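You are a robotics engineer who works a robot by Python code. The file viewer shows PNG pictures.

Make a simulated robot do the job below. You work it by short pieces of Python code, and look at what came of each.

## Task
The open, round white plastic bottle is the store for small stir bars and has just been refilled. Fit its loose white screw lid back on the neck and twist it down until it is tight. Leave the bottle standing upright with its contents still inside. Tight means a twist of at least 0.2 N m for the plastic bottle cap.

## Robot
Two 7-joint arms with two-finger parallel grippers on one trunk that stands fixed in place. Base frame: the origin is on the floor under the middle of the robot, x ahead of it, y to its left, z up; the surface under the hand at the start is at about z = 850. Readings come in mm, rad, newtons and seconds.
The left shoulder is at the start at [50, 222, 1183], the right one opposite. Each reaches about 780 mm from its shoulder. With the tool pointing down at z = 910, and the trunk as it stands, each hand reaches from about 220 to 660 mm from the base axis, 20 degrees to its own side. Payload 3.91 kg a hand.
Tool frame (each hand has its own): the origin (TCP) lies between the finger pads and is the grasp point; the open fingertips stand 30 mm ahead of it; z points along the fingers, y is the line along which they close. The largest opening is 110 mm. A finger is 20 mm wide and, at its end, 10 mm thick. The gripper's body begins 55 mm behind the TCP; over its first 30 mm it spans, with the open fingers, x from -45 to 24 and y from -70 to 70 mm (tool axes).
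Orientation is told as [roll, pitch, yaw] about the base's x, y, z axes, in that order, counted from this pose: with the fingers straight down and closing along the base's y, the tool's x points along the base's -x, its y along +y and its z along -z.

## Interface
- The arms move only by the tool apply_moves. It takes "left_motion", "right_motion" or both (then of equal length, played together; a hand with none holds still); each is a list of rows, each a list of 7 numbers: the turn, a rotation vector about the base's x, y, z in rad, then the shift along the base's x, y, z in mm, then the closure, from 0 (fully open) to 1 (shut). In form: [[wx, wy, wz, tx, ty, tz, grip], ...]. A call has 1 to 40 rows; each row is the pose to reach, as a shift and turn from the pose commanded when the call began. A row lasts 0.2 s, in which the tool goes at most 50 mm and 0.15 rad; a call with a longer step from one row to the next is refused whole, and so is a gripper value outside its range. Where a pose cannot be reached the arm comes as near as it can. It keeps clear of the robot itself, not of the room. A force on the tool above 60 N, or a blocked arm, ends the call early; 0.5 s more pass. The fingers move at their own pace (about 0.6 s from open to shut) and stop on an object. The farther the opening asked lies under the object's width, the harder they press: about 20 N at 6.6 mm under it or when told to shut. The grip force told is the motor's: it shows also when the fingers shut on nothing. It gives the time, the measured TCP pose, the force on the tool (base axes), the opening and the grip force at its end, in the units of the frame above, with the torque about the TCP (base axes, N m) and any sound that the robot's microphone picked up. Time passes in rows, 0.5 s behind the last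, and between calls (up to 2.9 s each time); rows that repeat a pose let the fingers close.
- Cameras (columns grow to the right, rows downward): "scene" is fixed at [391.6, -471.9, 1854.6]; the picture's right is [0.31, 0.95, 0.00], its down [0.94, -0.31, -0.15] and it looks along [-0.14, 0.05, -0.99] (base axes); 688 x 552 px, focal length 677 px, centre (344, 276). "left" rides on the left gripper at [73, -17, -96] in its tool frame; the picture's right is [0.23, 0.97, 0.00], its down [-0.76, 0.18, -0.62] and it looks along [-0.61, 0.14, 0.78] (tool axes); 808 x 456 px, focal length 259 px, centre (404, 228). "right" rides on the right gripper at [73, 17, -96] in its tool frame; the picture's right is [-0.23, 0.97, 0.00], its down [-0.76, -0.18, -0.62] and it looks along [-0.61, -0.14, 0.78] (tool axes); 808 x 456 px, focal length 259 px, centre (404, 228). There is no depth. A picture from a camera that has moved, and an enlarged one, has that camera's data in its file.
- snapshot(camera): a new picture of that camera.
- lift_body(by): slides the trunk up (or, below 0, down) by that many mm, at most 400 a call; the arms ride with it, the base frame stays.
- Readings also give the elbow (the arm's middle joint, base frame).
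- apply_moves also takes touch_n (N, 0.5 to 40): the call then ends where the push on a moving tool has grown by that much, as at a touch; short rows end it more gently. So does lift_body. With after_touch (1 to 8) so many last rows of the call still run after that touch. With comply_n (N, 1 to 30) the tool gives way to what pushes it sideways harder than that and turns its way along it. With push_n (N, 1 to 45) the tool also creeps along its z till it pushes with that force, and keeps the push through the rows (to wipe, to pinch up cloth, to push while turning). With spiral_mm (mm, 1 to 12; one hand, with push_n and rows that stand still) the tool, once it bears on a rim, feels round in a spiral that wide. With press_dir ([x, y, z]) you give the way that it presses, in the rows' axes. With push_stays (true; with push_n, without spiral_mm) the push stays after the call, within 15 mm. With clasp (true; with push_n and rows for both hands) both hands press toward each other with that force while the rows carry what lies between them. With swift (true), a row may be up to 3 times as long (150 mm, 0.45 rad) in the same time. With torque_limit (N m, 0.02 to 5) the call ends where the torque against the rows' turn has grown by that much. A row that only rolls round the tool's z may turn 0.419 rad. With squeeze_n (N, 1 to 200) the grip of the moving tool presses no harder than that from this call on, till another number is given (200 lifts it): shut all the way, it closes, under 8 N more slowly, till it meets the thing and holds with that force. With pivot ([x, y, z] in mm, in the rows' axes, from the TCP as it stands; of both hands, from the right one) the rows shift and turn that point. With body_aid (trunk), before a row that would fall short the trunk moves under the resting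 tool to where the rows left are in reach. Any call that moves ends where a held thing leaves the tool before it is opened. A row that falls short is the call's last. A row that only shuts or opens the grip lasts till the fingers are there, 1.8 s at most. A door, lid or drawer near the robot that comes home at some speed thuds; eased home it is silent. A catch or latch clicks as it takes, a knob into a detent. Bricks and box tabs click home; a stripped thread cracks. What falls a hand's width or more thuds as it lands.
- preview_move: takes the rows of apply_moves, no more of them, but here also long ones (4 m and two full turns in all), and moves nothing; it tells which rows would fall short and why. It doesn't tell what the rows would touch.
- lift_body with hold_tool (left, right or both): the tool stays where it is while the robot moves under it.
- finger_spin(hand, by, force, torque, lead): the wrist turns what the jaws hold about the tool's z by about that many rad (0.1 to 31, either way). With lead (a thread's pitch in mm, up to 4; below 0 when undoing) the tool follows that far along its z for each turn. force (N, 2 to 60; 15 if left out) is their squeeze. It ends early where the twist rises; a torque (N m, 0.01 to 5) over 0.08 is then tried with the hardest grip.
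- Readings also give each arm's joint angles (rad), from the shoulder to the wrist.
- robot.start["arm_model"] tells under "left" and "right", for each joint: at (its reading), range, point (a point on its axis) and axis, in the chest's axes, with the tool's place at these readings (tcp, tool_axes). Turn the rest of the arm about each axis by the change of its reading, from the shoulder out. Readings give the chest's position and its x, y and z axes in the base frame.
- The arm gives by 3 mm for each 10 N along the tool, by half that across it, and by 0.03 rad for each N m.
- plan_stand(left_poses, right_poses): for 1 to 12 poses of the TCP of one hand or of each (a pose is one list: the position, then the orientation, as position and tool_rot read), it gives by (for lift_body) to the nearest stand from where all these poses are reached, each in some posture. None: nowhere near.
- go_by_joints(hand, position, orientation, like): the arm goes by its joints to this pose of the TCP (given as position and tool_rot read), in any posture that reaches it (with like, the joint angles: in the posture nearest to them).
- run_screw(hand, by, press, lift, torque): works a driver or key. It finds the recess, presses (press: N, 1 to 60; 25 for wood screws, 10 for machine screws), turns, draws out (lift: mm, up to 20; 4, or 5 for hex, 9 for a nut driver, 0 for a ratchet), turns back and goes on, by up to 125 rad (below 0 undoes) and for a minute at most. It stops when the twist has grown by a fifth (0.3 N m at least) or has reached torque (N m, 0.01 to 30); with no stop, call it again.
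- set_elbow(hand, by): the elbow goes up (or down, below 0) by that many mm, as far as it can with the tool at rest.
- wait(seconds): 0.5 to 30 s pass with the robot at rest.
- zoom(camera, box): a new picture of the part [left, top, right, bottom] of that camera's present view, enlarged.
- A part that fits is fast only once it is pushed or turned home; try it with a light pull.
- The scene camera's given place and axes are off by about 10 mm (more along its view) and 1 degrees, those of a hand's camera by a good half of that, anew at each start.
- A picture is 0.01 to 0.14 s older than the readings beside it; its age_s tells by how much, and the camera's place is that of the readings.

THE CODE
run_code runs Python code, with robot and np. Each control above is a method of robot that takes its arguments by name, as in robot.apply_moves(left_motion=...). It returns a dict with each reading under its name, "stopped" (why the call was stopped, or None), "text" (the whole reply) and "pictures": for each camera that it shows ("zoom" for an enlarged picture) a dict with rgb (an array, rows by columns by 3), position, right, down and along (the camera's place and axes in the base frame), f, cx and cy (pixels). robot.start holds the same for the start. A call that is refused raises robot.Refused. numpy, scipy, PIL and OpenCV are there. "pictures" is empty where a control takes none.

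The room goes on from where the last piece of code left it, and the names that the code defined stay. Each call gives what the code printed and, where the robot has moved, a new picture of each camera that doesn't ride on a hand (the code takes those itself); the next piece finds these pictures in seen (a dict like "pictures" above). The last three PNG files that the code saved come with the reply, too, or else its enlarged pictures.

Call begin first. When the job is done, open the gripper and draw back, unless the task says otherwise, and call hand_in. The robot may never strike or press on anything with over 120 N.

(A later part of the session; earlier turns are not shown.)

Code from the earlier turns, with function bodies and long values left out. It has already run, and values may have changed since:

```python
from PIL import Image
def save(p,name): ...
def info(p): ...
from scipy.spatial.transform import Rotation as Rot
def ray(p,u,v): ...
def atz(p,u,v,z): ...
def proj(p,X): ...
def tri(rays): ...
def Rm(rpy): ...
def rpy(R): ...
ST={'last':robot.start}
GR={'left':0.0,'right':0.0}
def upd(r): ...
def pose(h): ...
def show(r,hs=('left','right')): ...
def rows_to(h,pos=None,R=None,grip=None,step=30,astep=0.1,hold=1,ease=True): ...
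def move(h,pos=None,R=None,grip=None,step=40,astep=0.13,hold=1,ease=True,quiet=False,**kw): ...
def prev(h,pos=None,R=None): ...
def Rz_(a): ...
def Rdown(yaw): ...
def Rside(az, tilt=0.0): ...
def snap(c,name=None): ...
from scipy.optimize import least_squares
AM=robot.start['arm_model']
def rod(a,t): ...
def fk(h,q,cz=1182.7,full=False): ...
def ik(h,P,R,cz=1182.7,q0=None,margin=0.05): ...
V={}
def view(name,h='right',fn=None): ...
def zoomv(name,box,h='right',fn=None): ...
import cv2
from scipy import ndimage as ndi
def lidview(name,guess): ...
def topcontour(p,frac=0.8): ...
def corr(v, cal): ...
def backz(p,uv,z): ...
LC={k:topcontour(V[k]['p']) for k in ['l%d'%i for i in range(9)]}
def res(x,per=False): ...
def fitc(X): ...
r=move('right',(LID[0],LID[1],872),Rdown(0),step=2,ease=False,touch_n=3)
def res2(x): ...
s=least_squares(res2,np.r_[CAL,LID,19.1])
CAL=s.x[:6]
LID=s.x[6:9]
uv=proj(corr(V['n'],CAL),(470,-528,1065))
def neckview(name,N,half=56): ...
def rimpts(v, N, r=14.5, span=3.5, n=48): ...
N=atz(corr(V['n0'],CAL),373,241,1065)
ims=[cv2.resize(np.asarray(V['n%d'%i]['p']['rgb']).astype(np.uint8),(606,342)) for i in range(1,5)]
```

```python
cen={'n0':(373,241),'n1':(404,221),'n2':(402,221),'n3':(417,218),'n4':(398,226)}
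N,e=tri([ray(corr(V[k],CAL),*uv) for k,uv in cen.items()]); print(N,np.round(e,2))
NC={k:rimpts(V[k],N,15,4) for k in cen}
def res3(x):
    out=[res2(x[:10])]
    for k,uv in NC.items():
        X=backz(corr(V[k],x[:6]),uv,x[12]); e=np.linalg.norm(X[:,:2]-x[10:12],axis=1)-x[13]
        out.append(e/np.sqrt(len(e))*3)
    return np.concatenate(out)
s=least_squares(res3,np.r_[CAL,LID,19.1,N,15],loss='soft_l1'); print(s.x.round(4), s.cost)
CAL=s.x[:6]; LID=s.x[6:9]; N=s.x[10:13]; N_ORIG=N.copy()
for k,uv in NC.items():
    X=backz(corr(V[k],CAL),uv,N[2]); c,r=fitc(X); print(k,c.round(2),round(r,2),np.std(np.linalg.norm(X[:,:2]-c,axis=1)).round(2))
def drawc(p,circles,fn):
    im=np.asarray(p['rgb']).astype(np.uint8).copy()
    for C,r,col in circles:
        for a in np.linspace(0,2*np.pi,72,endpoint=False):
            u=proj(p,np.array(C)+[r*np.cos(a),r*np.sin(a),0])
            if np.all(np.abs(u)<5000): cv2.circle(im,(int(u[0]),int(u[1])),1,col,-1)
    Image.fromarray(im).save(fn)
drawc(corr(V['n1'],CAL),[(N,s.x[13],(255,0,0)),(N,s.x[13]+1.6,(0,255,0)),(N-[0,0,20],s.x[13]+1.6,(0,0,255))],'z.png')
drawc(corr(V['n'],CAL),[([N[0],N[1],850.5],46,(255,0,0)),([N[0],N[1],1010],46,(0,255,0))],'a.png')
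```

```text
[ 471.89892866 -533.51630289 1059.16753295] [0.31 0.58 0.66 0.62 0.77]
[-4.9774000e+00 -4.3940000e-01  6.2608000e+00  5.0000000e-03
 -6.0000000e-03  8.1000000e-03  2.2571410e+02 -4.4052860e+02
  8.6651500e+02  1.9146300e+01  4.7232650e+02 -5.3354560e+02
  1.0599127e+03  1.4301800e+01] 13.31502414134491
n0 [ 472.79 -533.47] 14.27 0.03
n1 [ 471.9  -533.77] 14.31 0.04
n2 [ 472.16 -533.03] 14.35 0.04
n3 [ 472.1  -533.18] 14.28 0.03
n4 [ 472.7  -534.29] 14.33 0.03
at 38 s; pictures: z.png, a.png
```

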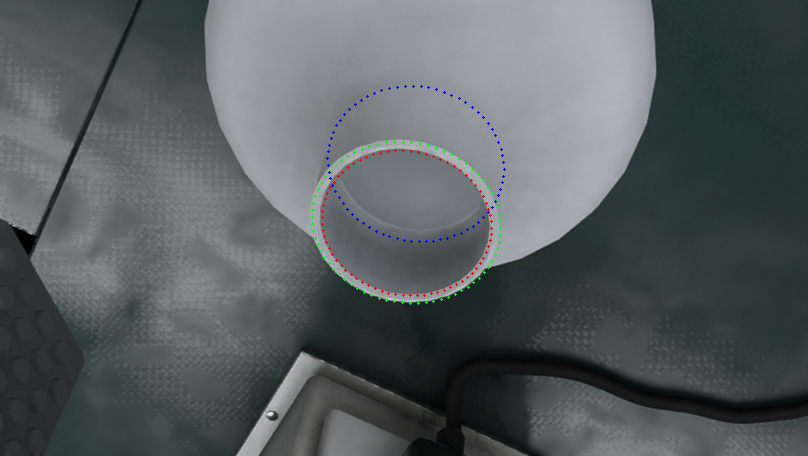

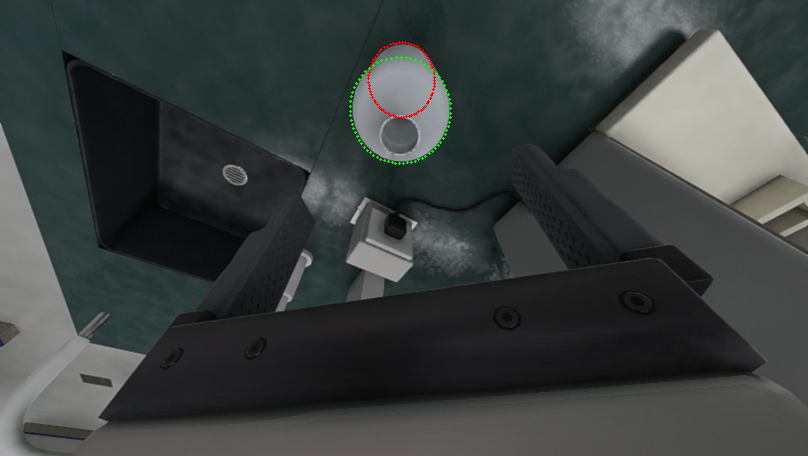

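```python
B=np.array([345.,-310.])
for az,tilt,z in [(-1.4,0,955),(-1.4,0.25,955),(-1.5,0.25,955)]:
    R=Rside(az,tilt); P=np.array([*B,z])-10*R[:,2]
    q,e,a=ik('left',P,R); print(az,tilt,q.round(2),round(e,1),[p.round() for p in fk('left',q,full=True)[2][3:6]])
    prev('left',P,R)
def fine(h,pos,R,tol=0.5,n=4,**kw):
    for i in range(n):
        p,Rc=pose(h)
        if np.linalg.norm(p-pos)<tol and np.linalg.norm(Rot.from_matrix(R@Rc.T).as_rotvec())<0.005: break
        r=move(h,pos,R,quiet=True,step=10,hold=1,**kw)
        if r['stopped']: break
    show(ST['last'],(h,))
move('right',(N[0],N[1],1100),Rdown(0),grip=0.5,hold=2)
fine('right',np.array([N[0],N[1],1100]),Rdown(0))
move('right',(N[0],N[1],1074),Rdown(0),step=5,touch_n=3)
fine('right',np.array([N[0],N[1],1074]),Rdown(0))
view('g',fn='a.png')
```

```text
-1.4 0 [ 0.75 -0.11 -1.45  1.35 -0.87 -0.01 -1.54] 0.0 [array([252., 169., 970.]), array([280.,  81., 955.]), array([ 311., -113.,  955.])]
every row is in reach
-1.4 0.25 [ 1.27 -0.16 -1.88  1.45 -0.37 -0.28 -1.4 ] 0.0 [array([ 326.,  156., 1092.]), array([ 335.,   67., 1060.]), array([ 312., -119., 1004.])]
every row is in reach
-1.5 0.25 [ 1.26 -0.15 -1.86  1.39 -0.49 -0.12 -1.32] 0.0 [array([ 326.,  159., 1089.]), array([ 341.,   71., 1058.]), array([ 331., -117., 1004.])]
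every row is in reach
t 39.1 stopped: None
  right [472.6, -533.8, 1100.6] [-0.005, -0.007, -0.002] F [1.0, -0.3, 0.8] M [-0.02, 0.01, -0.02] w 55.0 g 0.0 el [315.1, -289.9, 1299.4] q [2.012, 0.166, 1.915, 0.991, 0.983, 1.485, 2.087]
t 41.2 stopped: None
  right [472.3, -532.5, 1101.5] [-0.002, 0.001, 0.0] F [-0.4, 0.2, -0.1] M [0.03, 0.01, -0.02] w 55.0 g 0.0 el [316.8, -290.8, 1300.1] q [2.009, 0.169, 1.911, 0.981, 0.981, 1.496, 2.091]
t 43.4 stopped: None
  right [471.6, -534.7, 1070.9] [-0.002, 0.001, -0.002] F [0.5, 0.0, -0.3] M [0.0, 0.01, 0.0] w 55.0 g 0.0 el [319.8, -288.5, 1288.7] q [1.967, 0.166, 1.932, 1.019, 1.009, 1.44, 2.068]
t 45.7 stopped: None
  right [473.4, -533.3, 1075.6] [0.005, 0.007, -0.001] F [0.8, -0.1, 0.1] M [0.04, 0.01, 0.02] w 55.0 g 0.1 el [322.1, -291.4, 1288.4] q [1.967, 0.168, 1.93, 1.007, 1.009, 1.454, 2.075]
at 46 s; pictures: scene, a.png
```

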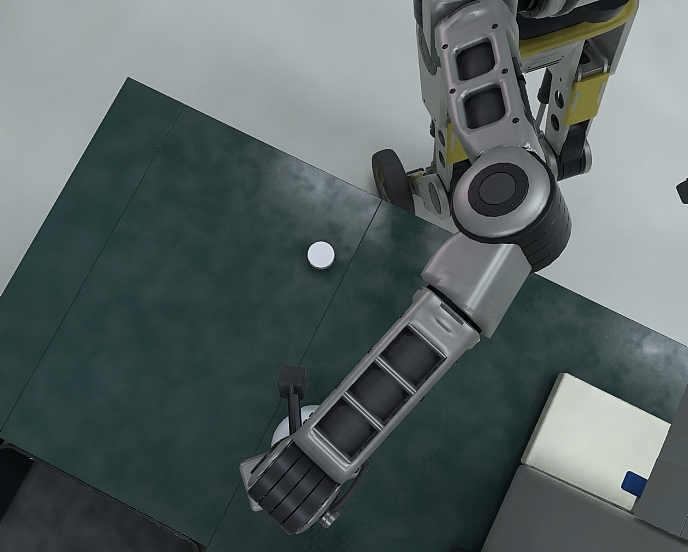

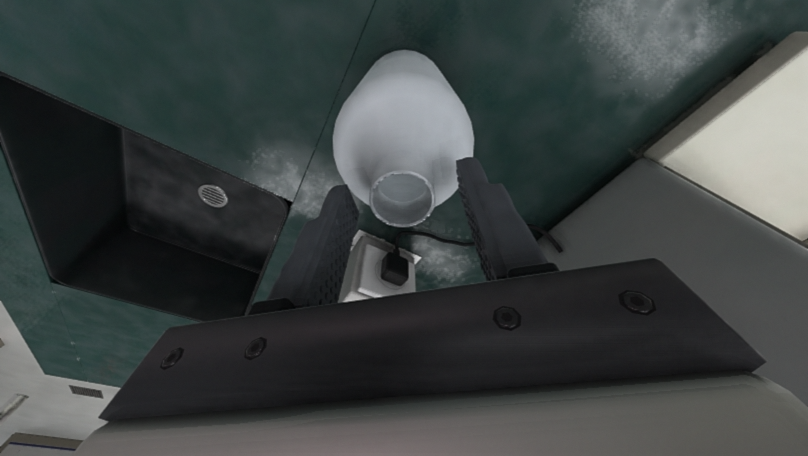

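```python
def rel(h,d=(0,0,0),w=(0,0,0),grip=None,n=None,hold=1,ease=True,quiet=False,step=30,**kw):
    d=np.array(d,float);w=np.array(w,float); g=GR[h] if grip is None else grip
    k=1.5 if ease else 1
    if n is None: n=int(max(1,np.ceil(k*np.linalg.norm(d)/step),np.ceil(k*np.linalg.norm(w)/0.13)))
    rows=[]
    for i in range(1,n+1):
        s=i/n
        if ease: s=s*s*(3-2*s)
        rows.append([float(x) for x in [*(w*s),*(d*s),g]])
    rows+=[rows[-1]]*hold
    r=upd(robot.apply_moves(**{h+'_motion':rows},**kw)); GR[h]=g
    if not quiet or r['stopped']: show(r,(h,))
    return r
def fine(h,pos,R,tol=0.7,n=4,gain=0.5):
    for i in range(n):
        p,Rc=pose(h); w=Rot.from_matrix(R@Rc.T).as_rotvec()
        if np.linalg.norm(p-pos)<tol and np.linalg.norm(w)<0.006: break
        r=rel(h,(np.array(pos)-p)*gain,w*gain,quiet=True,step=10)
        if r['stopped']: break
    show(ST['last'],(h,))
rel('right',(-0.5,0,-2))
rel('right',grip=0.66,hold=2)
r=upd(robot.wait(seconds=1)); show(r,('right',)); F0=np.array(r['right_ft_force'])
rel('right',grip=1,hold=5,squeeze_n=20)
GRAB=pose('right')
rel('right',(0,0,25),step=8)
r=upd(robot.wait(seconds=1)); show(r,('right',))
view('g2',fn='a.png')
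```

```text
t 46.3 stopped: None
  right [472.4, -533.1, 1072.6] [0.005, 0.005, -0.001] F [-0.1, 0.3, 0.6] M [0.0, 0.02, -0.01] w 55.0 g 0.1 el [321.4, -289.0, 1292.2] q [1.976, 0.169, 1.953, 1.019, 0.99, 1.435, 2.075]
t 47.2 stopped: None
  right [472.4, -533.1, 1072.6] [0.005, 0.005, -0.001] F [-0.1, 0.0, -0.5] M [-0.02, -0.01, 0.0] w 37.2 g 0.1 el [321.4, -289.0, 1292.2] q [1.976, 0.168, 1.953, 1.021, 0.99, 1.435, 2.075]
t 48.2 stopped: None
  right [472.4, -533.1, 1072.6] [0.005, 0.005, -0.001] F [-1.3, -1.1, -0.7] M [0.01, 0.02, -0.02] w 37.2 g 0.1 el [321.4, -289.0, 1292.2] q [1.976, 0.168, 1.953, 1.021, 0.99, 1.435, 2.075]
t 49.8 stopped: None
  right [472.4, -533.1, 1072.5] [0.005, 0.005, -0.001] F [0.0, -0.6, 0.4] M [0.01, 0.0, -0.02] w 29.9 g 20.1 el [321.4, -289.0, 1292.2] q [1.976, 0.169, 1.953, 1.021, 0.99, 1.435, 2.075]
t 51.2 stopped: None
  right [471.2, -532.4, 1097.1] [0.005, 0.005, -0.003] F [0.5, 0.5, -1.2] M [-0.03, -0.01, 0.01] w 29.9 g 19.5 el [316.7, -291.1, 1299.7] q [2.011, 0.169, 1.923, 0.993, 0.974, 1.487, 2.087]
t 52.2 stopped: None
  right [471.5, -532.3, 1096.7] [0.005, 0.005, -0.001] F [-0.1, 0.8, -0.5] M [-0.02, 0.0, 0.02] w 29.9 g 19.8 el [316.7, -291.1, 1299.7] q [2.009, 0.169, 1.925, 0.993, 0.974, 1.485, 2.087]
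at 52 s; pictures: scene, a.png
```

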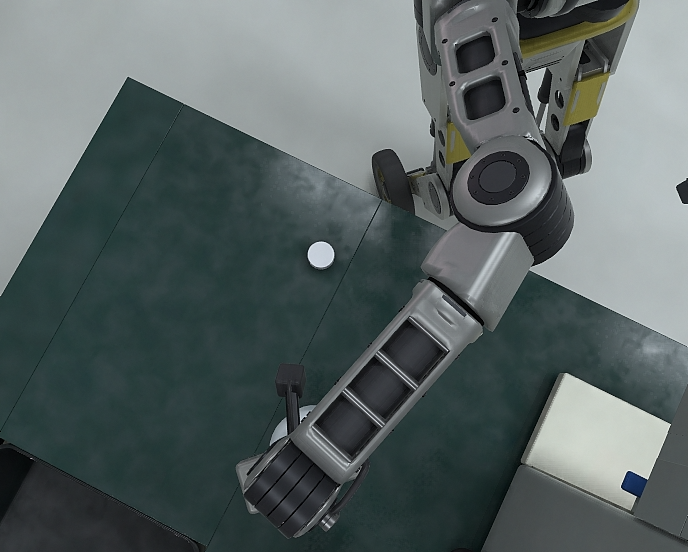

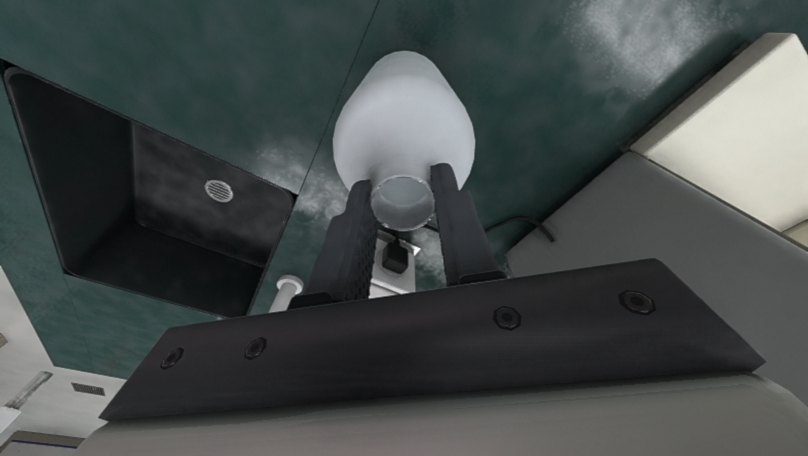

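```python
pr=prev('right',(*B,1097),GRAB[1])
if 'every row is in reach' in pr['text']:
    move('right',(*B,1097),GRAB[1],step=20)
    view('g3',fn='a.png')
```

```text
right hand would fall short: row 8, 9, 10 (row 8: the arm would meet the robot's body; short by 6.0 mm and 0.0 rad; another posture of the arm reaches the last pose; with body_aid the robot looks for a place from which the rows are in reach)
at 52 s; pictures: scene
```

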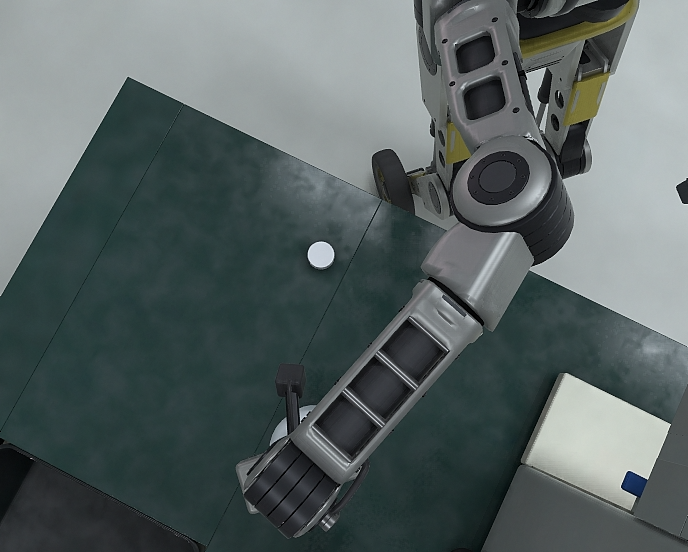

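```python
def family(h,P,R,n=60,cz=1182.7,seed=0):
    rng=np.random.default_rng(seed); rg=np.array(AM[h]['range']); out=[]
    for i in range(n):
        q,e,a=ik(h,np.array(P,float),R,cz,rng.uniform(rg[:,0],rg[:,1]))
        if e<0.5 and a<0.005:
            el=fk(h,q,cz,True)[2][3]
            if all(np.linalg.norm(q-o[0])>0.35 for o in out): out.append((q,el))
    for q,el in sorted(out,key=lambda o:o[1][1]): print(q.round(2),el.round())
    return out
family('right',(*B,1075),Rdown(0))
print()
family('right',(320,-340,1075),Rdown(0))
print()
o=family('left',(*B,955),Rside(-1.4,0.15))
```

```text
[ 1.91  1.32 -1.65  2.13  1.78 -1.74  0.83] [ 139. -505. 1213.]
[ 1.65  1.31 -1.35  2.13  1.75 -1.81  0.84] [ 144. -505. 1194.]
[-1.04  1.83  1.28  2.13  1.8  -1.69  0.82] [ 135. -505. 1226.]
[ 2.26  1.29 -2.04  2.13 -1.31  1.64 -2.34] [ 132. -503. 1239.]
[ 1.27  1.26 -0.92  2.13 -1.45  1.93 -2.28] [ 154. -501. 1163.]
[ 1.19  1.24 -0.83  2.13  1.67 -1.96  0.86] [ 157. -499. 1155.]
[ 2.53  1.23 -2.35  2.13 -1.26  1.55 -2.37] [ 126. -498. 1266.]
[-0.55  1.93  0.71  2.13 -1.24  1.51 -2.38] [ 124. -496. 1275.]
[ 2.66  1.18 -2.52  2.13  1.92 -1.48  0.75] [ 122. -493. 1285.]
[-0.23  2.28  0.2   2.13  2.14 -1.16  0.59] [ 113. -446. 1369.]
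[-0.19  2.44  0.08  2.13 -0.86  1.03 -2.66] [ 113. -414. 1402.]
[-0.19  2.52  0.03  2.13  2.36 -0.97  0.42] [ 115. -396. 1416.]

[ 1.87  1.46 -1.58  2.18  1.77 -1.79  0.75] [ 101. -516. 1198.]
[-1.01  1.69  1.29  2.18  1.78 -1.76  0.74] [  99. -516. 1206.]
[ 1.54  1.45 -1.22  2.18  1.75 -1.83  0.75] [ 104. -515. 1188.]
[ 2.25  1.45 -1.98  2.18 -1.35  1.74 -2.41] [  97. -515. 1211.]
[-0.71  1.71  0.97  2.18 -1.34  1.72 -2.41] [  95. -515. 1218.]
[ 2.59  1.42 -2.34  2.18  1.82 -1.69  0.72] [  93. -514. 1226.]
[-0.47  1.74  0.7   2.18  1.83 -1.67  0.72] [  92. -513. 1231.]
[ 0.92  1.37 -0.55  2.18 -1.44  1.96 -2.37] [ 116. -512. 1154.]
[ 0.92  1.37 -0.54  2.18  1.7  -1.96  0.77] [ 116. -512. 1154.]
[-0.22  1.82  0.41  2.18  1.87 -1.58  0.69] [  86. -509. 1258.]
[-0.05  2.04  0.12  2.18 -1.14  1.35 -2.54] [  77. -486. 1319.]
[-0.03  2.14  0.05  2.18  2.06 -1.26  0.56] [  76. -472. 1344.]
[-0.03  2.31 -0.04  2.18 -0.96  1.11 -2.68] [  77. -442. 1382.]
[-0.06  2.52 -0.14  2.18  2.37 -0.95  0.3 ] [  84. -399. 1421.]
[ 2.74 -0.23  2.52  2.18  0.57  0.84  2.2 ] [ 179. -165. 1445.]
[ 2.73 -0.25  2.5   2.18 -2.55 -0.85 -0.96] [ 181. -160. 1443.]

[ 1.53 -0.35 -2.25  1.37 -0.9  -0.58 -0.45] [ 323.  105. 1158.]
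[ 0.32 -0.35 -0.89  1.37  0.89 -0.61  2.32] [148. 105. 926.]
[ 0.32 -0.35 -0.89  1.37 -2.25  0.61 -0.82] [148. 105. 926.]
[ 1.3  -0.22 -1.99  1.37  2.25  0.37  2.34] [ 324.  140. 1099.]
[ 0.57 -0.21 -1.17  1.37 -2.24  0.38 -0.44] [211. 142. 944.]
[ 1.28 -0.21 -1.97  1.37 -0.88 -0.35 -0.85] [ 323.  142. 1092.]
[ 0.69 -0.17 -1.31  1.37  0.81 -0.29  2.95] [238. 153. 961.]
[ 0.7  -0.17 -1.32  1.37 -2.34  0.28 -0.16] [240. 154. 963.]
[ 1.11 -0.16 -1.78  1.37  2.5   0.22  1.82] [ 309.  156. 1049.]
[ 0.79 -0.15 -1.42  1.37 -2.51  0.22  0.13] [259. 159. 979.]
[ 0.8  -0.15 -1.44  1.37  0.59 -0.21 -2.95] [261. 159. 982.]
[ 1.03 -0.15 -1.69  1.37  2.73  0.18  1.49] [ 299.  160. 1032.]
[ 1.   -0.14 -1.65  1.37 -0.26 -0.17 -1.85] [ 294.  161. 1023.]
[ 0.87 -0.14 -1.52  1.37 -2.81  0.18  0.54] [275. 161. 996.]
[ 0.93 -0.14 -1.58  1.37  0.08 -0.16 -2.28] [ 284.  161. 1007.]
at 52 s; pictures: none, as the robot has not moved
```

```python
qr=np.array(ST['last']['right_joint angles'])
for Bx,By in [(380,-380),(400,-350),(360,-400),(400,-400),(380,-420),(420,-380),(340,-420)]:
    print((Bx,By))
    for z in (1075,1130):
        r=robot.preview_move(right_motion=rows_to('right',(Bx,By,z),GRAB[1],None,40,0.13,0)); 
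        q,e,a=ik('right',np.array([Bx,By,z]),Rdown(0),q0=qr)
        print('   R',z,r['text'][:110],q.round(2),round(e,1),fk('right',q,full=True)[2][3].round())
    for az in (-1.3,-1.5):
        R=Rside(az,0.15); P=np.array([Bx,By,965])-12*R[:,2]
        q,e,a=ik('left',P,R,q0=[1,-0.14,-1.65,1.37,-0.26,-0.17,-1.85])
        r=robot.preview_move(left_motion=rows_to('left',P,R,None,40,0.13,0))
        print('   L',az,r['text'][:110],q.round(2),round(e,1),fk('left',q,full=True)[2][3].round())
```

```text
(380, -380)
   R 1075 every row is in reach [ 2.32 -0.35  2.15  1.89  0.94  1.16  1.94] 0.0 [ 267. -135. 1368.]
   R 1130 every row is in reach [ 2.43 -0.35  2.13  1.82  0.81  1.27  2.03] 0.0 [ 244. -136. 1392.]
   L -1.3 every row is in reach [ 0.98 -0.35 -1.57  1.08 -0.15 -0.16 -2.  ] 6.2 [ 276.  101. 1030.]
   L -1.5 every row is in reach [ 1.03 -0.35 -1.57  0.97 -0.7   0.14 -1.42] 8.2 [ 284.  101. 1043.]
(400, -350)
   R 1075 every row is in reach [ 2.41 -0.35  2.31  1.86  0.85  1.1   2.12] 0.0 [ 251. -134. 1385.]
   R 1130 every row is in reach [ 2.51 -0.35  2.29  1.79  0.73  1.22  2.19] 0.0 [ 228. -134. 1405.]
   L -1.3 every row is in reach [ 1.03 -0.27 -1.6   1.12 -0.24 -0.14 -1.83] 0.0 [ 291.  123. 1038.]
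   L -1.5 every row is in reach [ 1.11 -0.29 -1.64  0.98 -0.22  0.18 -1.79] 0.0 [ 299.  118. 1056.]
(360, -400)
   R 1075 every row is in reach [ 2.24 -0.35  2.01  1.93  1.02  1.23  1.8 ] 0.0 [ 280. -137. 1352.]
   R 1130 every row is in reach [ 2.36 -0.35  1.99  1.86  0.88  1.32  1.89] 0.0 [ 257. -137. 1380.]
   L -1.3 left hand would fall short: row 24, 25, 26 (row 24: joint 2 at its end (1 is at the shoulder); short by 7.0 mm [ 0.94 -0.35 -1.57  1.13 -0.15 -0.21 -2.03] 22.7 [ 270.  101. 1022.]
   L -1.5 left hand would fall short: row 22, 23, 24 (row 22: the arm would meet the robot's body; short by 9.0 mm and 0 [ 1.   -0.35 -1.57  1.04 -1.25  0.08 -0.89] 22.5 [ 280.  101. 1036.]
(400, -400)
   R 1075 every row is in reach [ 2.16 -0.34  2.    1.77  1.05  1.29  1.9 ] 0.0 [ 293. -141. 1336.]
   R 1130 every row is in reach [ 2.29 -0.32  2.    1.7   0.91  1.37  1.98] 0.0 [ 272. -145. 1366.]
   L -1.3 left hand would fall short: row 23, 24, 25, 26 (row 23: joint 2 at its end (1 is at the shoulder); short by 8. [ 1.01 -0.35 -1.57  1.04 -0.11 -0.12 -2.  ] 29.5 [ 281.  101. 1037.]
   L -1.5 left hand would fall short: row 21, 22, 23, 24 (row 21: the arm would meet the robot's body; short by 13.0 mm  [ 1.06 -0.35 -1.57  0.95 -0.66  0.14 -1.44] 32.0 [ 287.  101. 1048.]
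(380, -420)
   R 1075 every row is in reach [ 2.17 -0.29  1.97  1.81  1.04  1.27  1.82] 0.0 [ 294. -155. 1341.]
   R 1130 every row is in reach [ 2.27 -0.29  1.92  1.74  0.93  1.38  1.88] 0.0 [ 277. -154. 1364.]
   L -1.3 left hand would fall short: row 22, 23, 24, 25, 26 (row 22: joint 2 at its end (1 is at the shoulder); short b [ 0.98 -0.35 -1.57  1.09 -0.12 -0.16 -2.02] 45.1 [ 276.  101. 1030.]
   L -1.5 left hand would fall short: row 20, 21, 22, 23, 24 (row 20: joint 2 at its end (1 is at the shoulder); short b [ 1.03 -0.35 -1.57  1.02 -1.07  0.09 -1.05] 45.8 [ 283.  101. 1042.]
(420, -380)
   R 1075 every row is in reach [ 2.2  -0.35  2.08  1.73  1.    1.26  2.01] 0.0 [ 287. -136. 1343.]
   R 1130 every row is in reach [ 2.29 -0.35  2.04  1.66  0.91  1.38  2.06] 0.0 [ 271. -137. 1364.]
   L -1.3 left hand would fall short: row 26 (row 26: joint 2 at its end (1 is at the shoulder); short by 4.0 mm and 0.0 [ 1.04 -0.35 -1.57  0.97 -0.1  -0.06 -1.99] 15.2 [ 285.  101. 1044.]
   L -1.5 left hand would fall short: row 22, 23, 24 (row 22: joint 2 at its end (1 is at the shoulder); short by 12.0 m [ 1.08 -0.35 -1.57  0.87 -0.45  0.21 -1.62] 20.0 [ 291.  101. 1055.]
(340, -420)
   R 1075 every row is in reach [ 2.21 -0.31  1.95  1.96  1.03  1.24  1.71] 0.0 [ 286. -149. 1350.]
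   R 1130 every row is in reach [ 2.31 -0.32  1.89  1.88  0.91  1.35  1.77] 0.0 [ 268. -145. 1371.]
   L -1.3 left hand would fall short: row 23, 24, 25, 26 (row 23: joint 2 at its end (1 is at the shoulder); short by 16 [ 0.91 -0.35 -1.57  1.18 -0.16 -0.24 -2.05] 39.9 [ 264.  101. 1014.]
   L -1.5 left hand would fall short: row 21, 22, 23, 24 (row 21: joint 2 at its end (1 is at the shoulder); short by 13 [ 0.98 -0.35 -1.59  1.11  0.8  -0.07 -2.95] 38.5 [ 277.  101. 1031.]
at 52 s; pictures: scene
```

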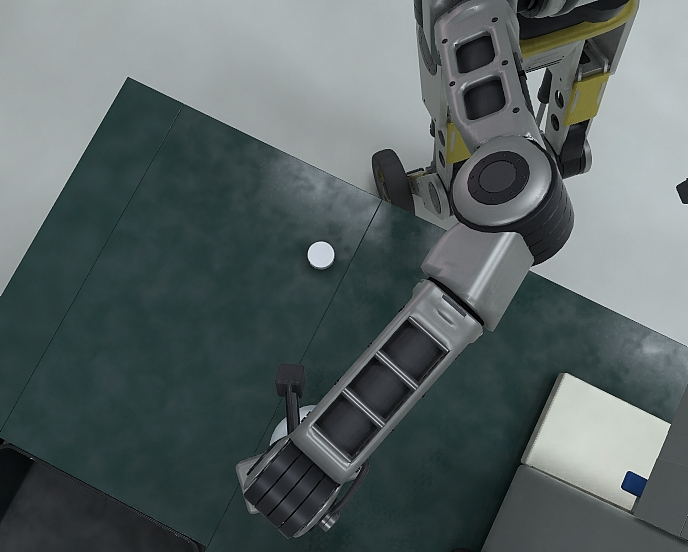

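```python
B=np.array([385.,-358.])
pr=prev('right',(*B,1097),GRAB[1]); pr2=prev('right',(*B,1140),GRAB[1])
if 'every row is in reach' in pr['text']:
    move('right',(*B,1097),GRAB[1],step=18)
    move('right',(*B,1080),GRAB[1],step=8)
    fine('right',np.array([*B,1080]),GRAB[1])
    r=rel('right',(0,0,-12),n=12,ease=False,touch_n=2.5)
    view('g3',fn='a.png')
```

```text
every row is in reach
every row is in reach
t 56.6 stopped: None
  right [386.1, -357.9, 1097.1] [0.005, 0.005, -0.001] F [0.6, -0.6, 0.0] M [-0.01, 0.01, 0.01] w 29.9 g 20.1 el [240.1, -137.5, 1392.6] q [2.449, -0.356, 2.269, 1.881, 0.813, 1.145, 2.089]
t 58.0 stopped: None
  right [384.8, -358.2, 1080.1] [0.005, 0.005, -0.003] F [0.8, 0.5, -1.0] M [-0.02, 0.05, -0.01] w 29.9 g 20.2 el [244.9, -137.6, 1391.4] q [2.435, -0.339, 2.299, 1.904, 0.827, 1.094, 2.079]
t 58.0 stopped: None
  right [384.8, -358.2, 1080.1] [0.005, 0.005, -0.003] F [0.8, 0.5, -1.0] M [-0.02, 0.05, -0.01] w 29.9 g 20.2 el [244.9, -137.6, 1391.4] q [2.435, -0.339, 2.299, 1.904, 0.827, 1.094, 2.079]
t 60.6 stopped: stopped in row 11 (right hand): the force on the tool changed by as much as was asked; the commanded pose now lies on the row's line, as far along as the tool got
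  right [383.2, -357.9, 1073.6] [0.005, 0.005, -0.001] F [-0.4, 0.5, 0.7] M [0.05, -0.01, 0.02] w 29.9 g 20.0 el [252.8, -138.6, 1386.4] q [2.423, -0.335, 2.304, 1.913, 0.843, 1.075, 2.068]
at 61 s; pictures: scene, a.png
```

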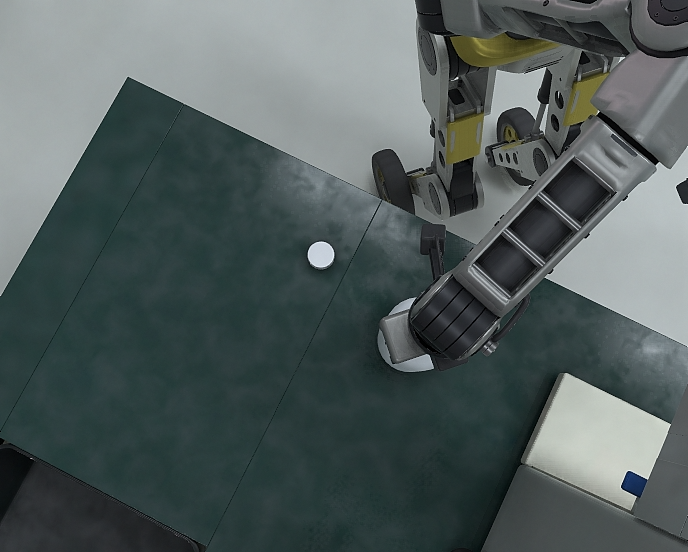

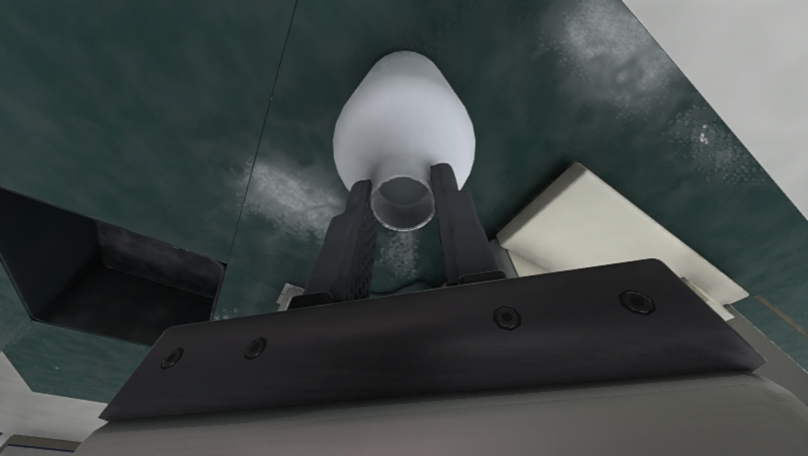

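```python
rel('right',(0,0,-0.8))
rel('right',grip=0.66,hold=3)
rel('right',grip=0.4,hold=2,quiet=True)
rel('right',(0,0,60),step=15)
N=np.array([383.2,-358,1060]); neckview('m0',N)
def measure_neck(name,N):
    uv=rimpts(V[name],N,14.3,4); X=backz(corr(V[name],CAL),uv,N[2]); c,r=fitc(X)
    e=np.abs(np.linalg.norm(X[:,:2]-c,axis=1)-r); 
    if e.max()>0.4: X=X[e<np.percentile(e,75)]; c,r=fitc(X)
    print(name,c.round(2),round(r,2),np.std(np.linalg.norm(X[:,:2]-c,axis=1)).round(2)); return np.r_[c,N[2]]
N=measure_neck('m0',N)
RL=Rside(-1.3,0.15)
PL=np.array([N[0],N[1],965])-12*RL[:,2]
Ppre=PL-130*RL[:,2]
print(PL,Ppre)
r=prev('left',Ppre+[0,0,60],RL); print(r.keys())
p=snap('left','a.png')
```

```text
t 61.1 stopped: None
  right [383.2, -357.9, 1073.6] [0.005, 0.005, -0.001] F [0.5, -0.2, 2.5] M [0.03, 0.01, 0.0] w 29.9 g 20.5 el [252.8, -138.6, 1386.4] q [2.421, -0.335, 2.304, 1.913, 0.843, 1.075, 2.068]
t 62.3 stopped: None
  right [384.3, -357.2, 1071.7] [0.005, 0.005, -0.001] F [0.2, 0.0, 0.0] M [0.02, 0.03, 0.0] w 38.0 g 0.2 el [247.7, -137.1, 1386.8] q [2.419, -0.335, 2.306, 1.913, 0.845, 1.072, 2.066]
t 65.0 stopped: None
  right [384.0, -357.4, 1131.8] [0.005, 0.005, -0.001] F [0.5, 0.2, 0.5] M [-0.02, 0.03, 0.02] w 65.7 g 0.1 el [222.8, -138.5, 1411.7] q [2.543, -0.339, 2.283, 1.836, 0.707, 1.21, 2.159]
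m0 [ 384.54 -358.85] 14.27 0.03
[ 381.36889486 -347.41306967  966.79325759] [ 346.9845312  -223.55706914  986.22021481]
every row is in reach
dict_keys(['stopped', 'text', 'every row is in reach', 'pictures'])
at 65 s; pictures: scene, a.png
```

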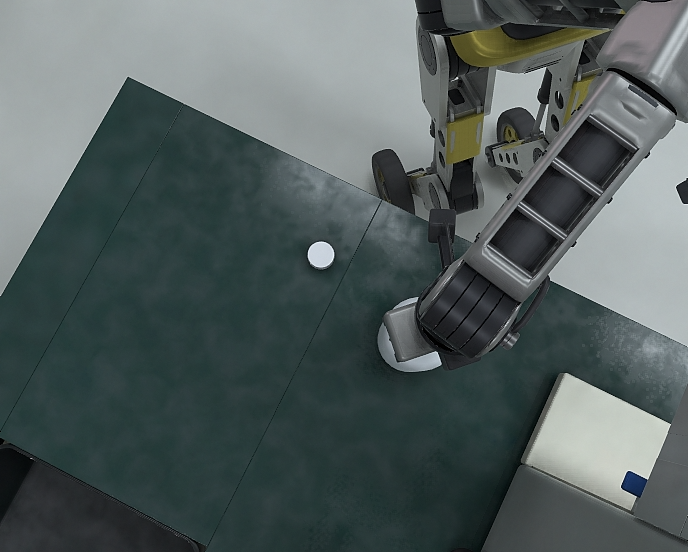

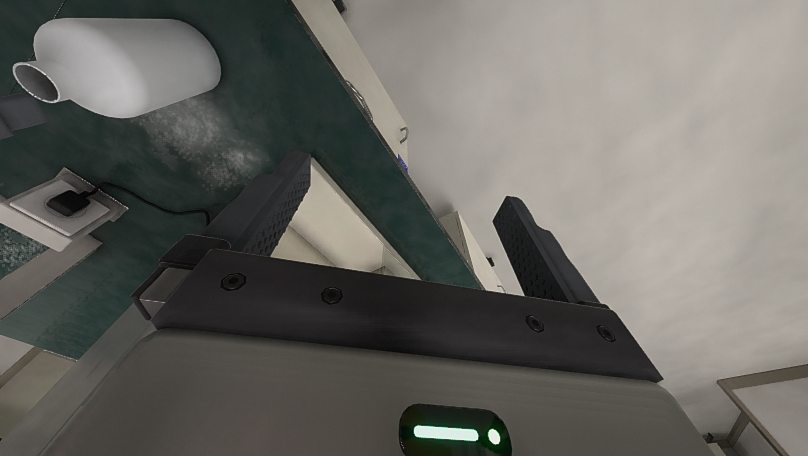

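```python
pr=prev('right',(LID[0],LID[1],1132),Rdown(0))
pr=prev('right',(260,-470,1132),Rdown(0))
if pr['every row is in reach']:
    move('right',(260,-470,1132),Rdown(0),hold=0)
    pr=prev('right',(LID[0],LID[1],930),Rdown(0))
    if pr['every row is in reach']: move('right',(LID[0],LID[1],930),Rdown(0))
RL=Rside(-1.3,0.1)
PL=np.array([N[0],N[1],972])-10*RL[:,2]
Ppre=PL-130*RL[:,2]
pr=prev('left',Ppre+[-20,50,70],RL)
if pr['every row is in reach']:
    move('left',Ppre+[-20,50,70],RL)
p=snap('left','a.png')
```

```text
right hand would fall short: row 4, 5, 6, 7 (row 4: the arm would meet the robot's body; short by 4.0 mm and 0.0 rad; another posture of the arm reaches the last pose; with body_aid the robot looks for a place from which the rows are in reach)
every row is in reach
every row is in reach
at 65 s; pictures: scene, a.png
```

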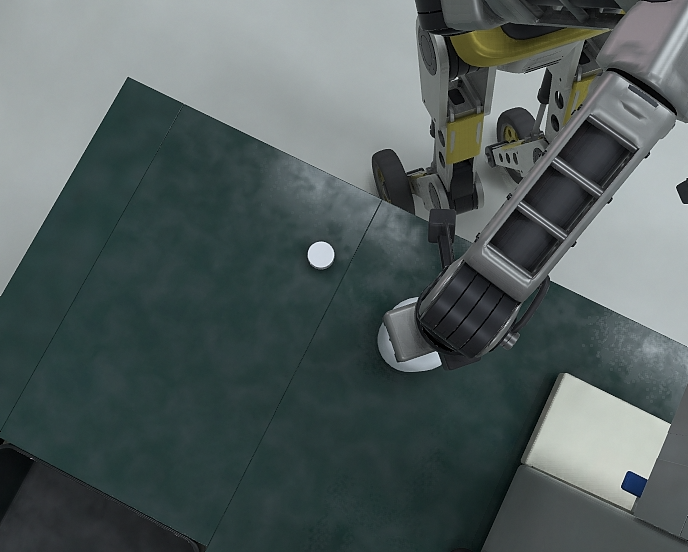

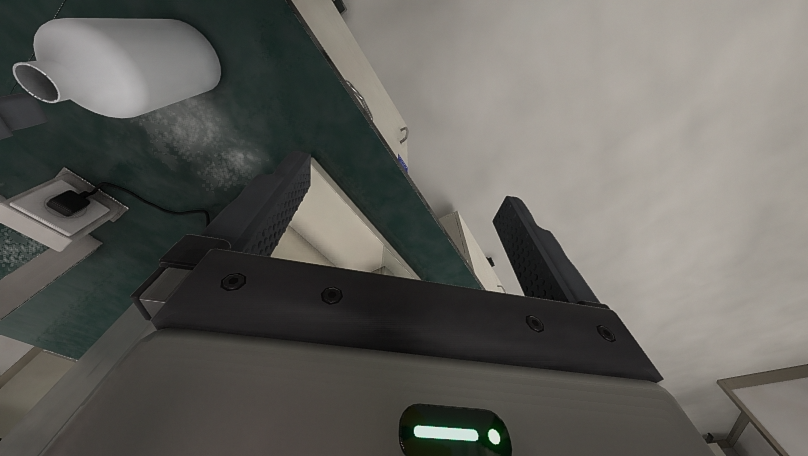

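```python
def go(h,pos,R,**kw):
    pr=robot.preview_move(**{h+'_motion':rows_to(h,pos,R,None,40,0.13,0)})
    if 'every row is in reach' not in pr['text']:
        raise RuntimeError(pr['text'])
    r=move(h,pos,R,**kw)
    if r['stopped']: raise RuntimeError(r['stopped'])
    return r
go('right',(260,-470,1132),Rdown(0),hold=0)
go('right',(LID[0],LID[1],930),Rdown(0))
go('left',Ppre+[-20,50,70],RL)
p=snap('left','a.png')
```

```text
t 66.8 stopped: None
  right [260.4, -470.9, 1131.2] [-0.002, 0.004, 0.001] F [0.8, -0.3, -0.7] M [0.01, 0.01, -0.05] w 65.7 g 0.1 el [189.1, -218.5, 1445.3] q [2.676, -0.07, 2.018, 1.984, 0.511, 1.065, 1.803]
t 68.9 stopped: None
  right [226.3, -439.8, 930.6] [-0.005, -0.002, -0.001] F [-0.9, 0.8, -0.8] M [0.01, 0.01, -0.02] w 65.7 g 0.0 el [217.1, -349.1, 1395.7] q [2.531, 0.398, 2.354, 2.26, 0.796, 0.255, 1.517]
t 74.5 stopped: None
  left [325.9, -173.3, 1056.0] [0.036, 1.468, 1.875] F [0.9, 0.1, -0.8] M [0.01, -0.03, 0.0] w 109.9 g 0.0 el [332.2, 204.2, 1279.5] q [1.953, -0.01, -2.283, 2.091, -0.661, -0.892, -0.571]
at 75 s; pictures: scene, a.png
```

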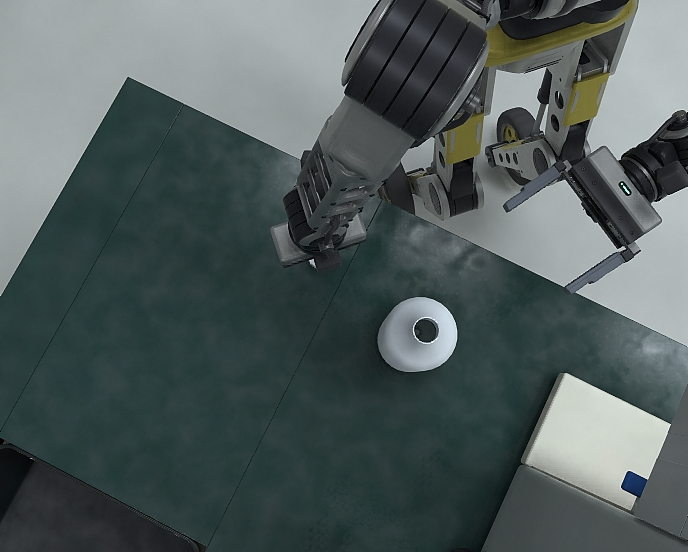

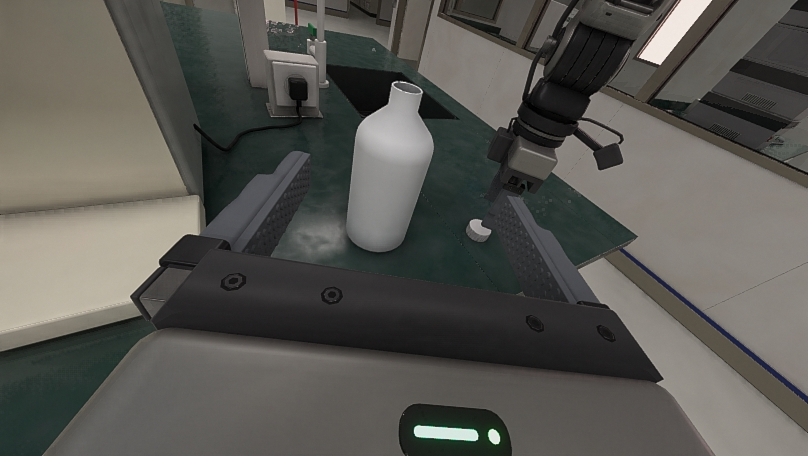

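```python
go('left',Ppre,RL)
go('left',PL-70*RL[:,2],RL,step=15)
fine('left',PL-70*RL[:,2],RL)
p=view('L1','left','a.png')
drawc(p,[([N[0],N[1],850.5],45,(255,0,0)),([N[0],N[1],972],45,(0,255,0)),(N,16,(0,0,255))],'b.png')
prev('left',PL,RL)
```

```text
t 76.0 stopped: None
  left [348.5, -225.5, 987.8] [-0.04, 1.474, 1.804] F [0.7, 0.1, 1.4] M [-0.01, 0.0, 0.02] w 109.9 g 0.0 el [345.7, 180.1, 1185.6] q [1.62, -0.099, -2.238, 1.759, -0.775, -0.771, -0.66]
t 77.6 stopped: None
  left [362.4, -280.6, 979.7] [0.034, 1.469, 1.876] F [1.0, 0.0, 0.2] M [0.0, 0.0, 0.0] w 109.9 g 0.1 el [335.6, 148.1, 1144.4] q [1.471, -0.194, -2.115, 1.506, -0.78, -0.599, -0.719]
t 79.6 stopped: None
  left [363.5, -284.2, 979.7] [-0.046, 1.474, 1.793] F [0.4, -0.4, -0.1] M [0.01, -0.01, 0.01] w 109.9 g 0.0 el [335.9, 146.5, 1142.7] q [1.47, -0.197, -2.114, 1.501, -0.784, -0.6, -0.723]
every row is in reach
at 80 s; pictures: scene, a.png, b.png
```

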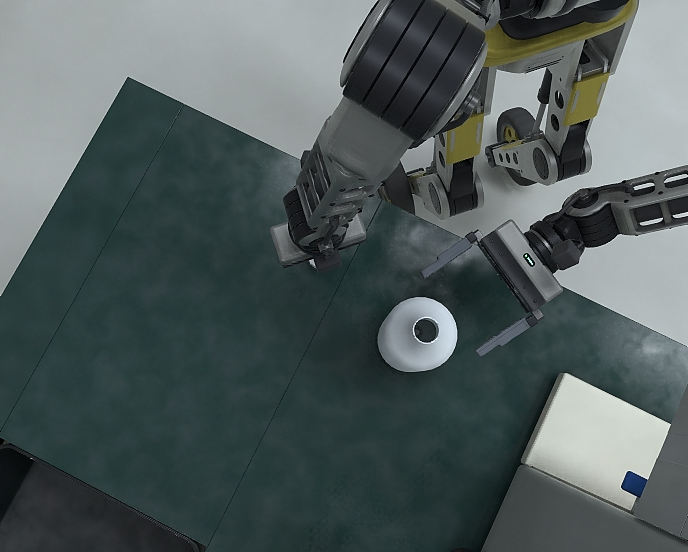

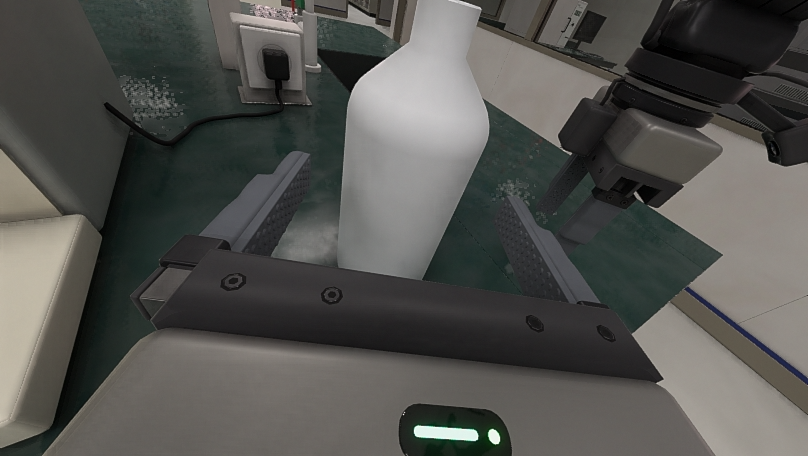

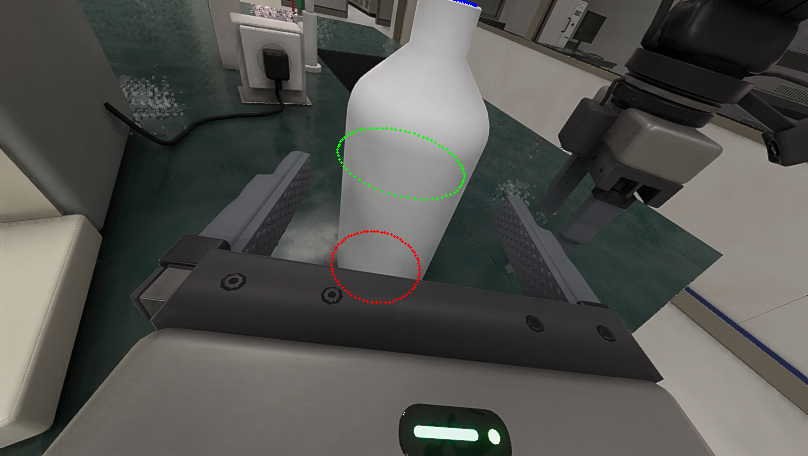

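```python
go('left',PL-30*RL[:,2],RL,step=10)
go('left',PL,RL,step=8)
fine('left',PL,RL)
p=view('L2','left','a.png')
r=robot.zoom(camera='scene',box=[360,260,520,390]); save(r['pictures']['zoom'],'z.png')
```

```text
t 81.1 stopped: None
  left [373.9, -318.0, 976.3] [0.029, 1.47, 1.869] F [0.4, 0.5, -0.1] M [-0.01, -0.02, -0.01] w 109.9 g 0.0 el [324.2, 124.7, 1120.4] q [1.379, -0.276, -2.032, 1.314, -0.813, -0.476, -0.745]
t 82.8 stopped: None
  left [381.6, -350.4, 973.3] [0.021, 1.47, 1.868] F [0.5, 0.7, -0.2] M [-0.02, -0.01, 0.02] w 109.9 g 0.1 el [308.6, 98.2, 1098.8] q [1.279, -0.363, -1.958, 1.122, -0.885, -0.374, -0.756]
t 83.8 stopped: None
  left [382.1, -349.7, 973.2] [0.014, 1.468, 1.855] F [0.2, 0.8, 0.4] M [-0.05, 0.01, 0.0] w 109.9 g 0.1 el [309.9, 102.3, 1095.3] q [1.276, -0.356, -1.95, 1.124, -0.913, -0.36, -0.74]
at 84 s; pictures: scene, a.png, z.png
```

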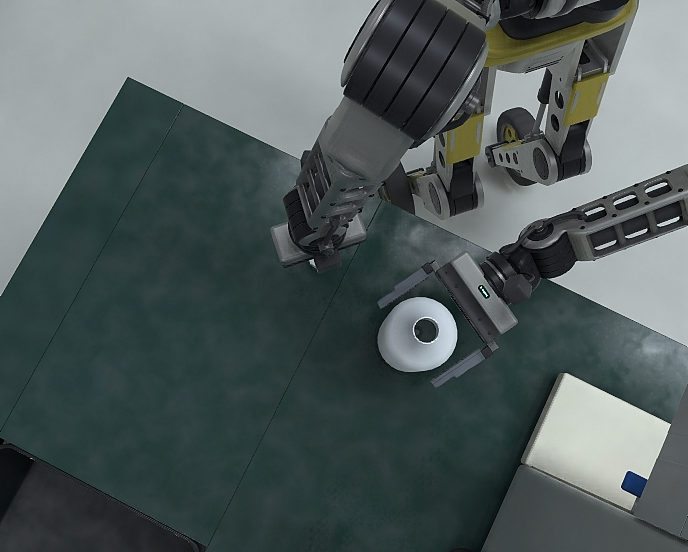

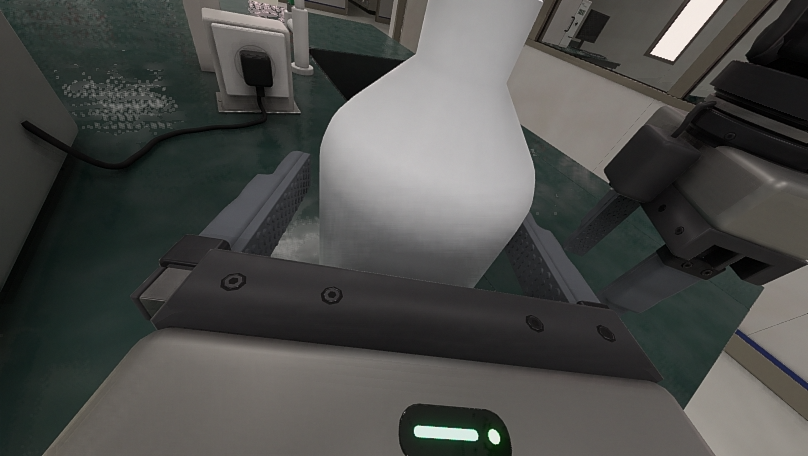

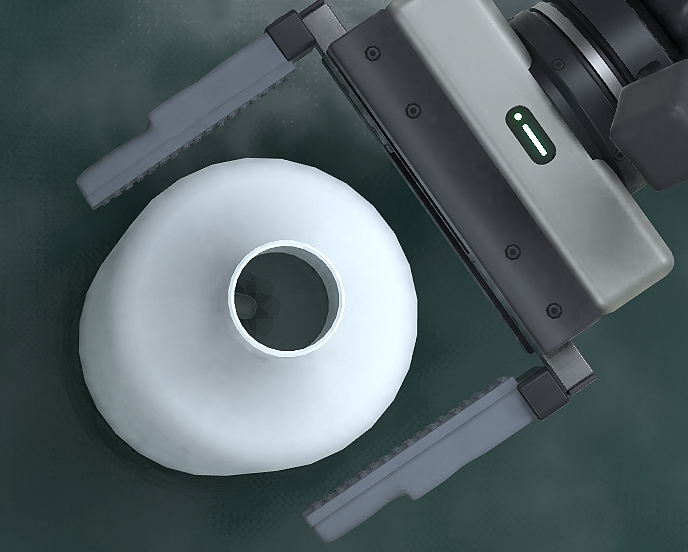

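```python
rel('left',grip=0.12,hold=2)
for g in (0.16,0.19): rel('left',grip=g,hold=2,squeeze_n=20)
rel('left',grip=1,hold=5,squeeze_n=20)
p=view('L3','left','a.png')
go('right',(260,-470,1135),Rdown(0),hold=0,quiet=True)
go('right',(N[0],N[1]-40,1135),Rdown(0),hold=2,quiet=True); neckview('m1',N); measure_neck('m1',N)
go('right',(N[0],N[1],1120),Rdown(0),hold=2); neckview('m2',N); N=measure_neck('m2',N)
view('m2f',fn='b.png')
```

```text
t 84.8 stopped: None
  left [382.0, -349.7, 973.2] [0.016, 1.47, 1.856] F [-0.2, -0.6, 0.0] M [-0.03, -0.03, 0.0] w 96.7 g 0.2 el [309.9, 102.3, 1095.3] q [1.274, -0.356, -1.95, 1.124, -0.913, -0.36, -0.74]
t 85.8 stopped: None
  left [382.0, -349.8, 973.2] [0.013, 1.469, 1.855] F [0.4, 0.7, -0.2] M [-0.01, 0.01, -0.02] w 91.9 g 0.1 el [309.9, 102.3, 1095.3] q [1.274, -0.356, -1.95, 1.124, -0.913, -0.36, -0.74]
t 86.6 stopped: None
  left [382.0, -349.8, 973.2] [0.012, 1.47, 1.853] F [1.1, -0.4, 1.0] M [-0.02, -0.03, 0.03] w 91.1 g 5.7 el [309.9, 102.3, 1095.3] q [1.276, -0.356, -1.95, 1.124, -0.913, -0.36, -0.742]
t 88.2 stopped: None
  left [382.0, -349.8, 973.2] [0.012, 1.47, 1.853] F [0.2, 0.3, -0.7] M [0.04, 0.02, 0.04] w 90.5 g 19.1 el [309.9, 102.3, 1095.3] q [1.276, -0.356, -1.95, 1.124, -0.913, -0.36, -0.742]
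m1 [ 385.93 -358.63] 14.18 0.03
t 92.8 stopped: None
  right [384.0, -358.8, 1119.0] [-0.005, -0.001, -0.002] F [0.1, 0.2, -0.6] M [-0.01, 0.02, 0.02] w 65.7 g 0.0 el [228.2, -136.8, 1408.1] q [2.519, -0.342, 2.288, 1.862, 0.735, 1.168, 2.142]
m2 [ 386.9  -359.17] 14.37 0.04
at 93 s; pictures: scene, a.png, b.png
```

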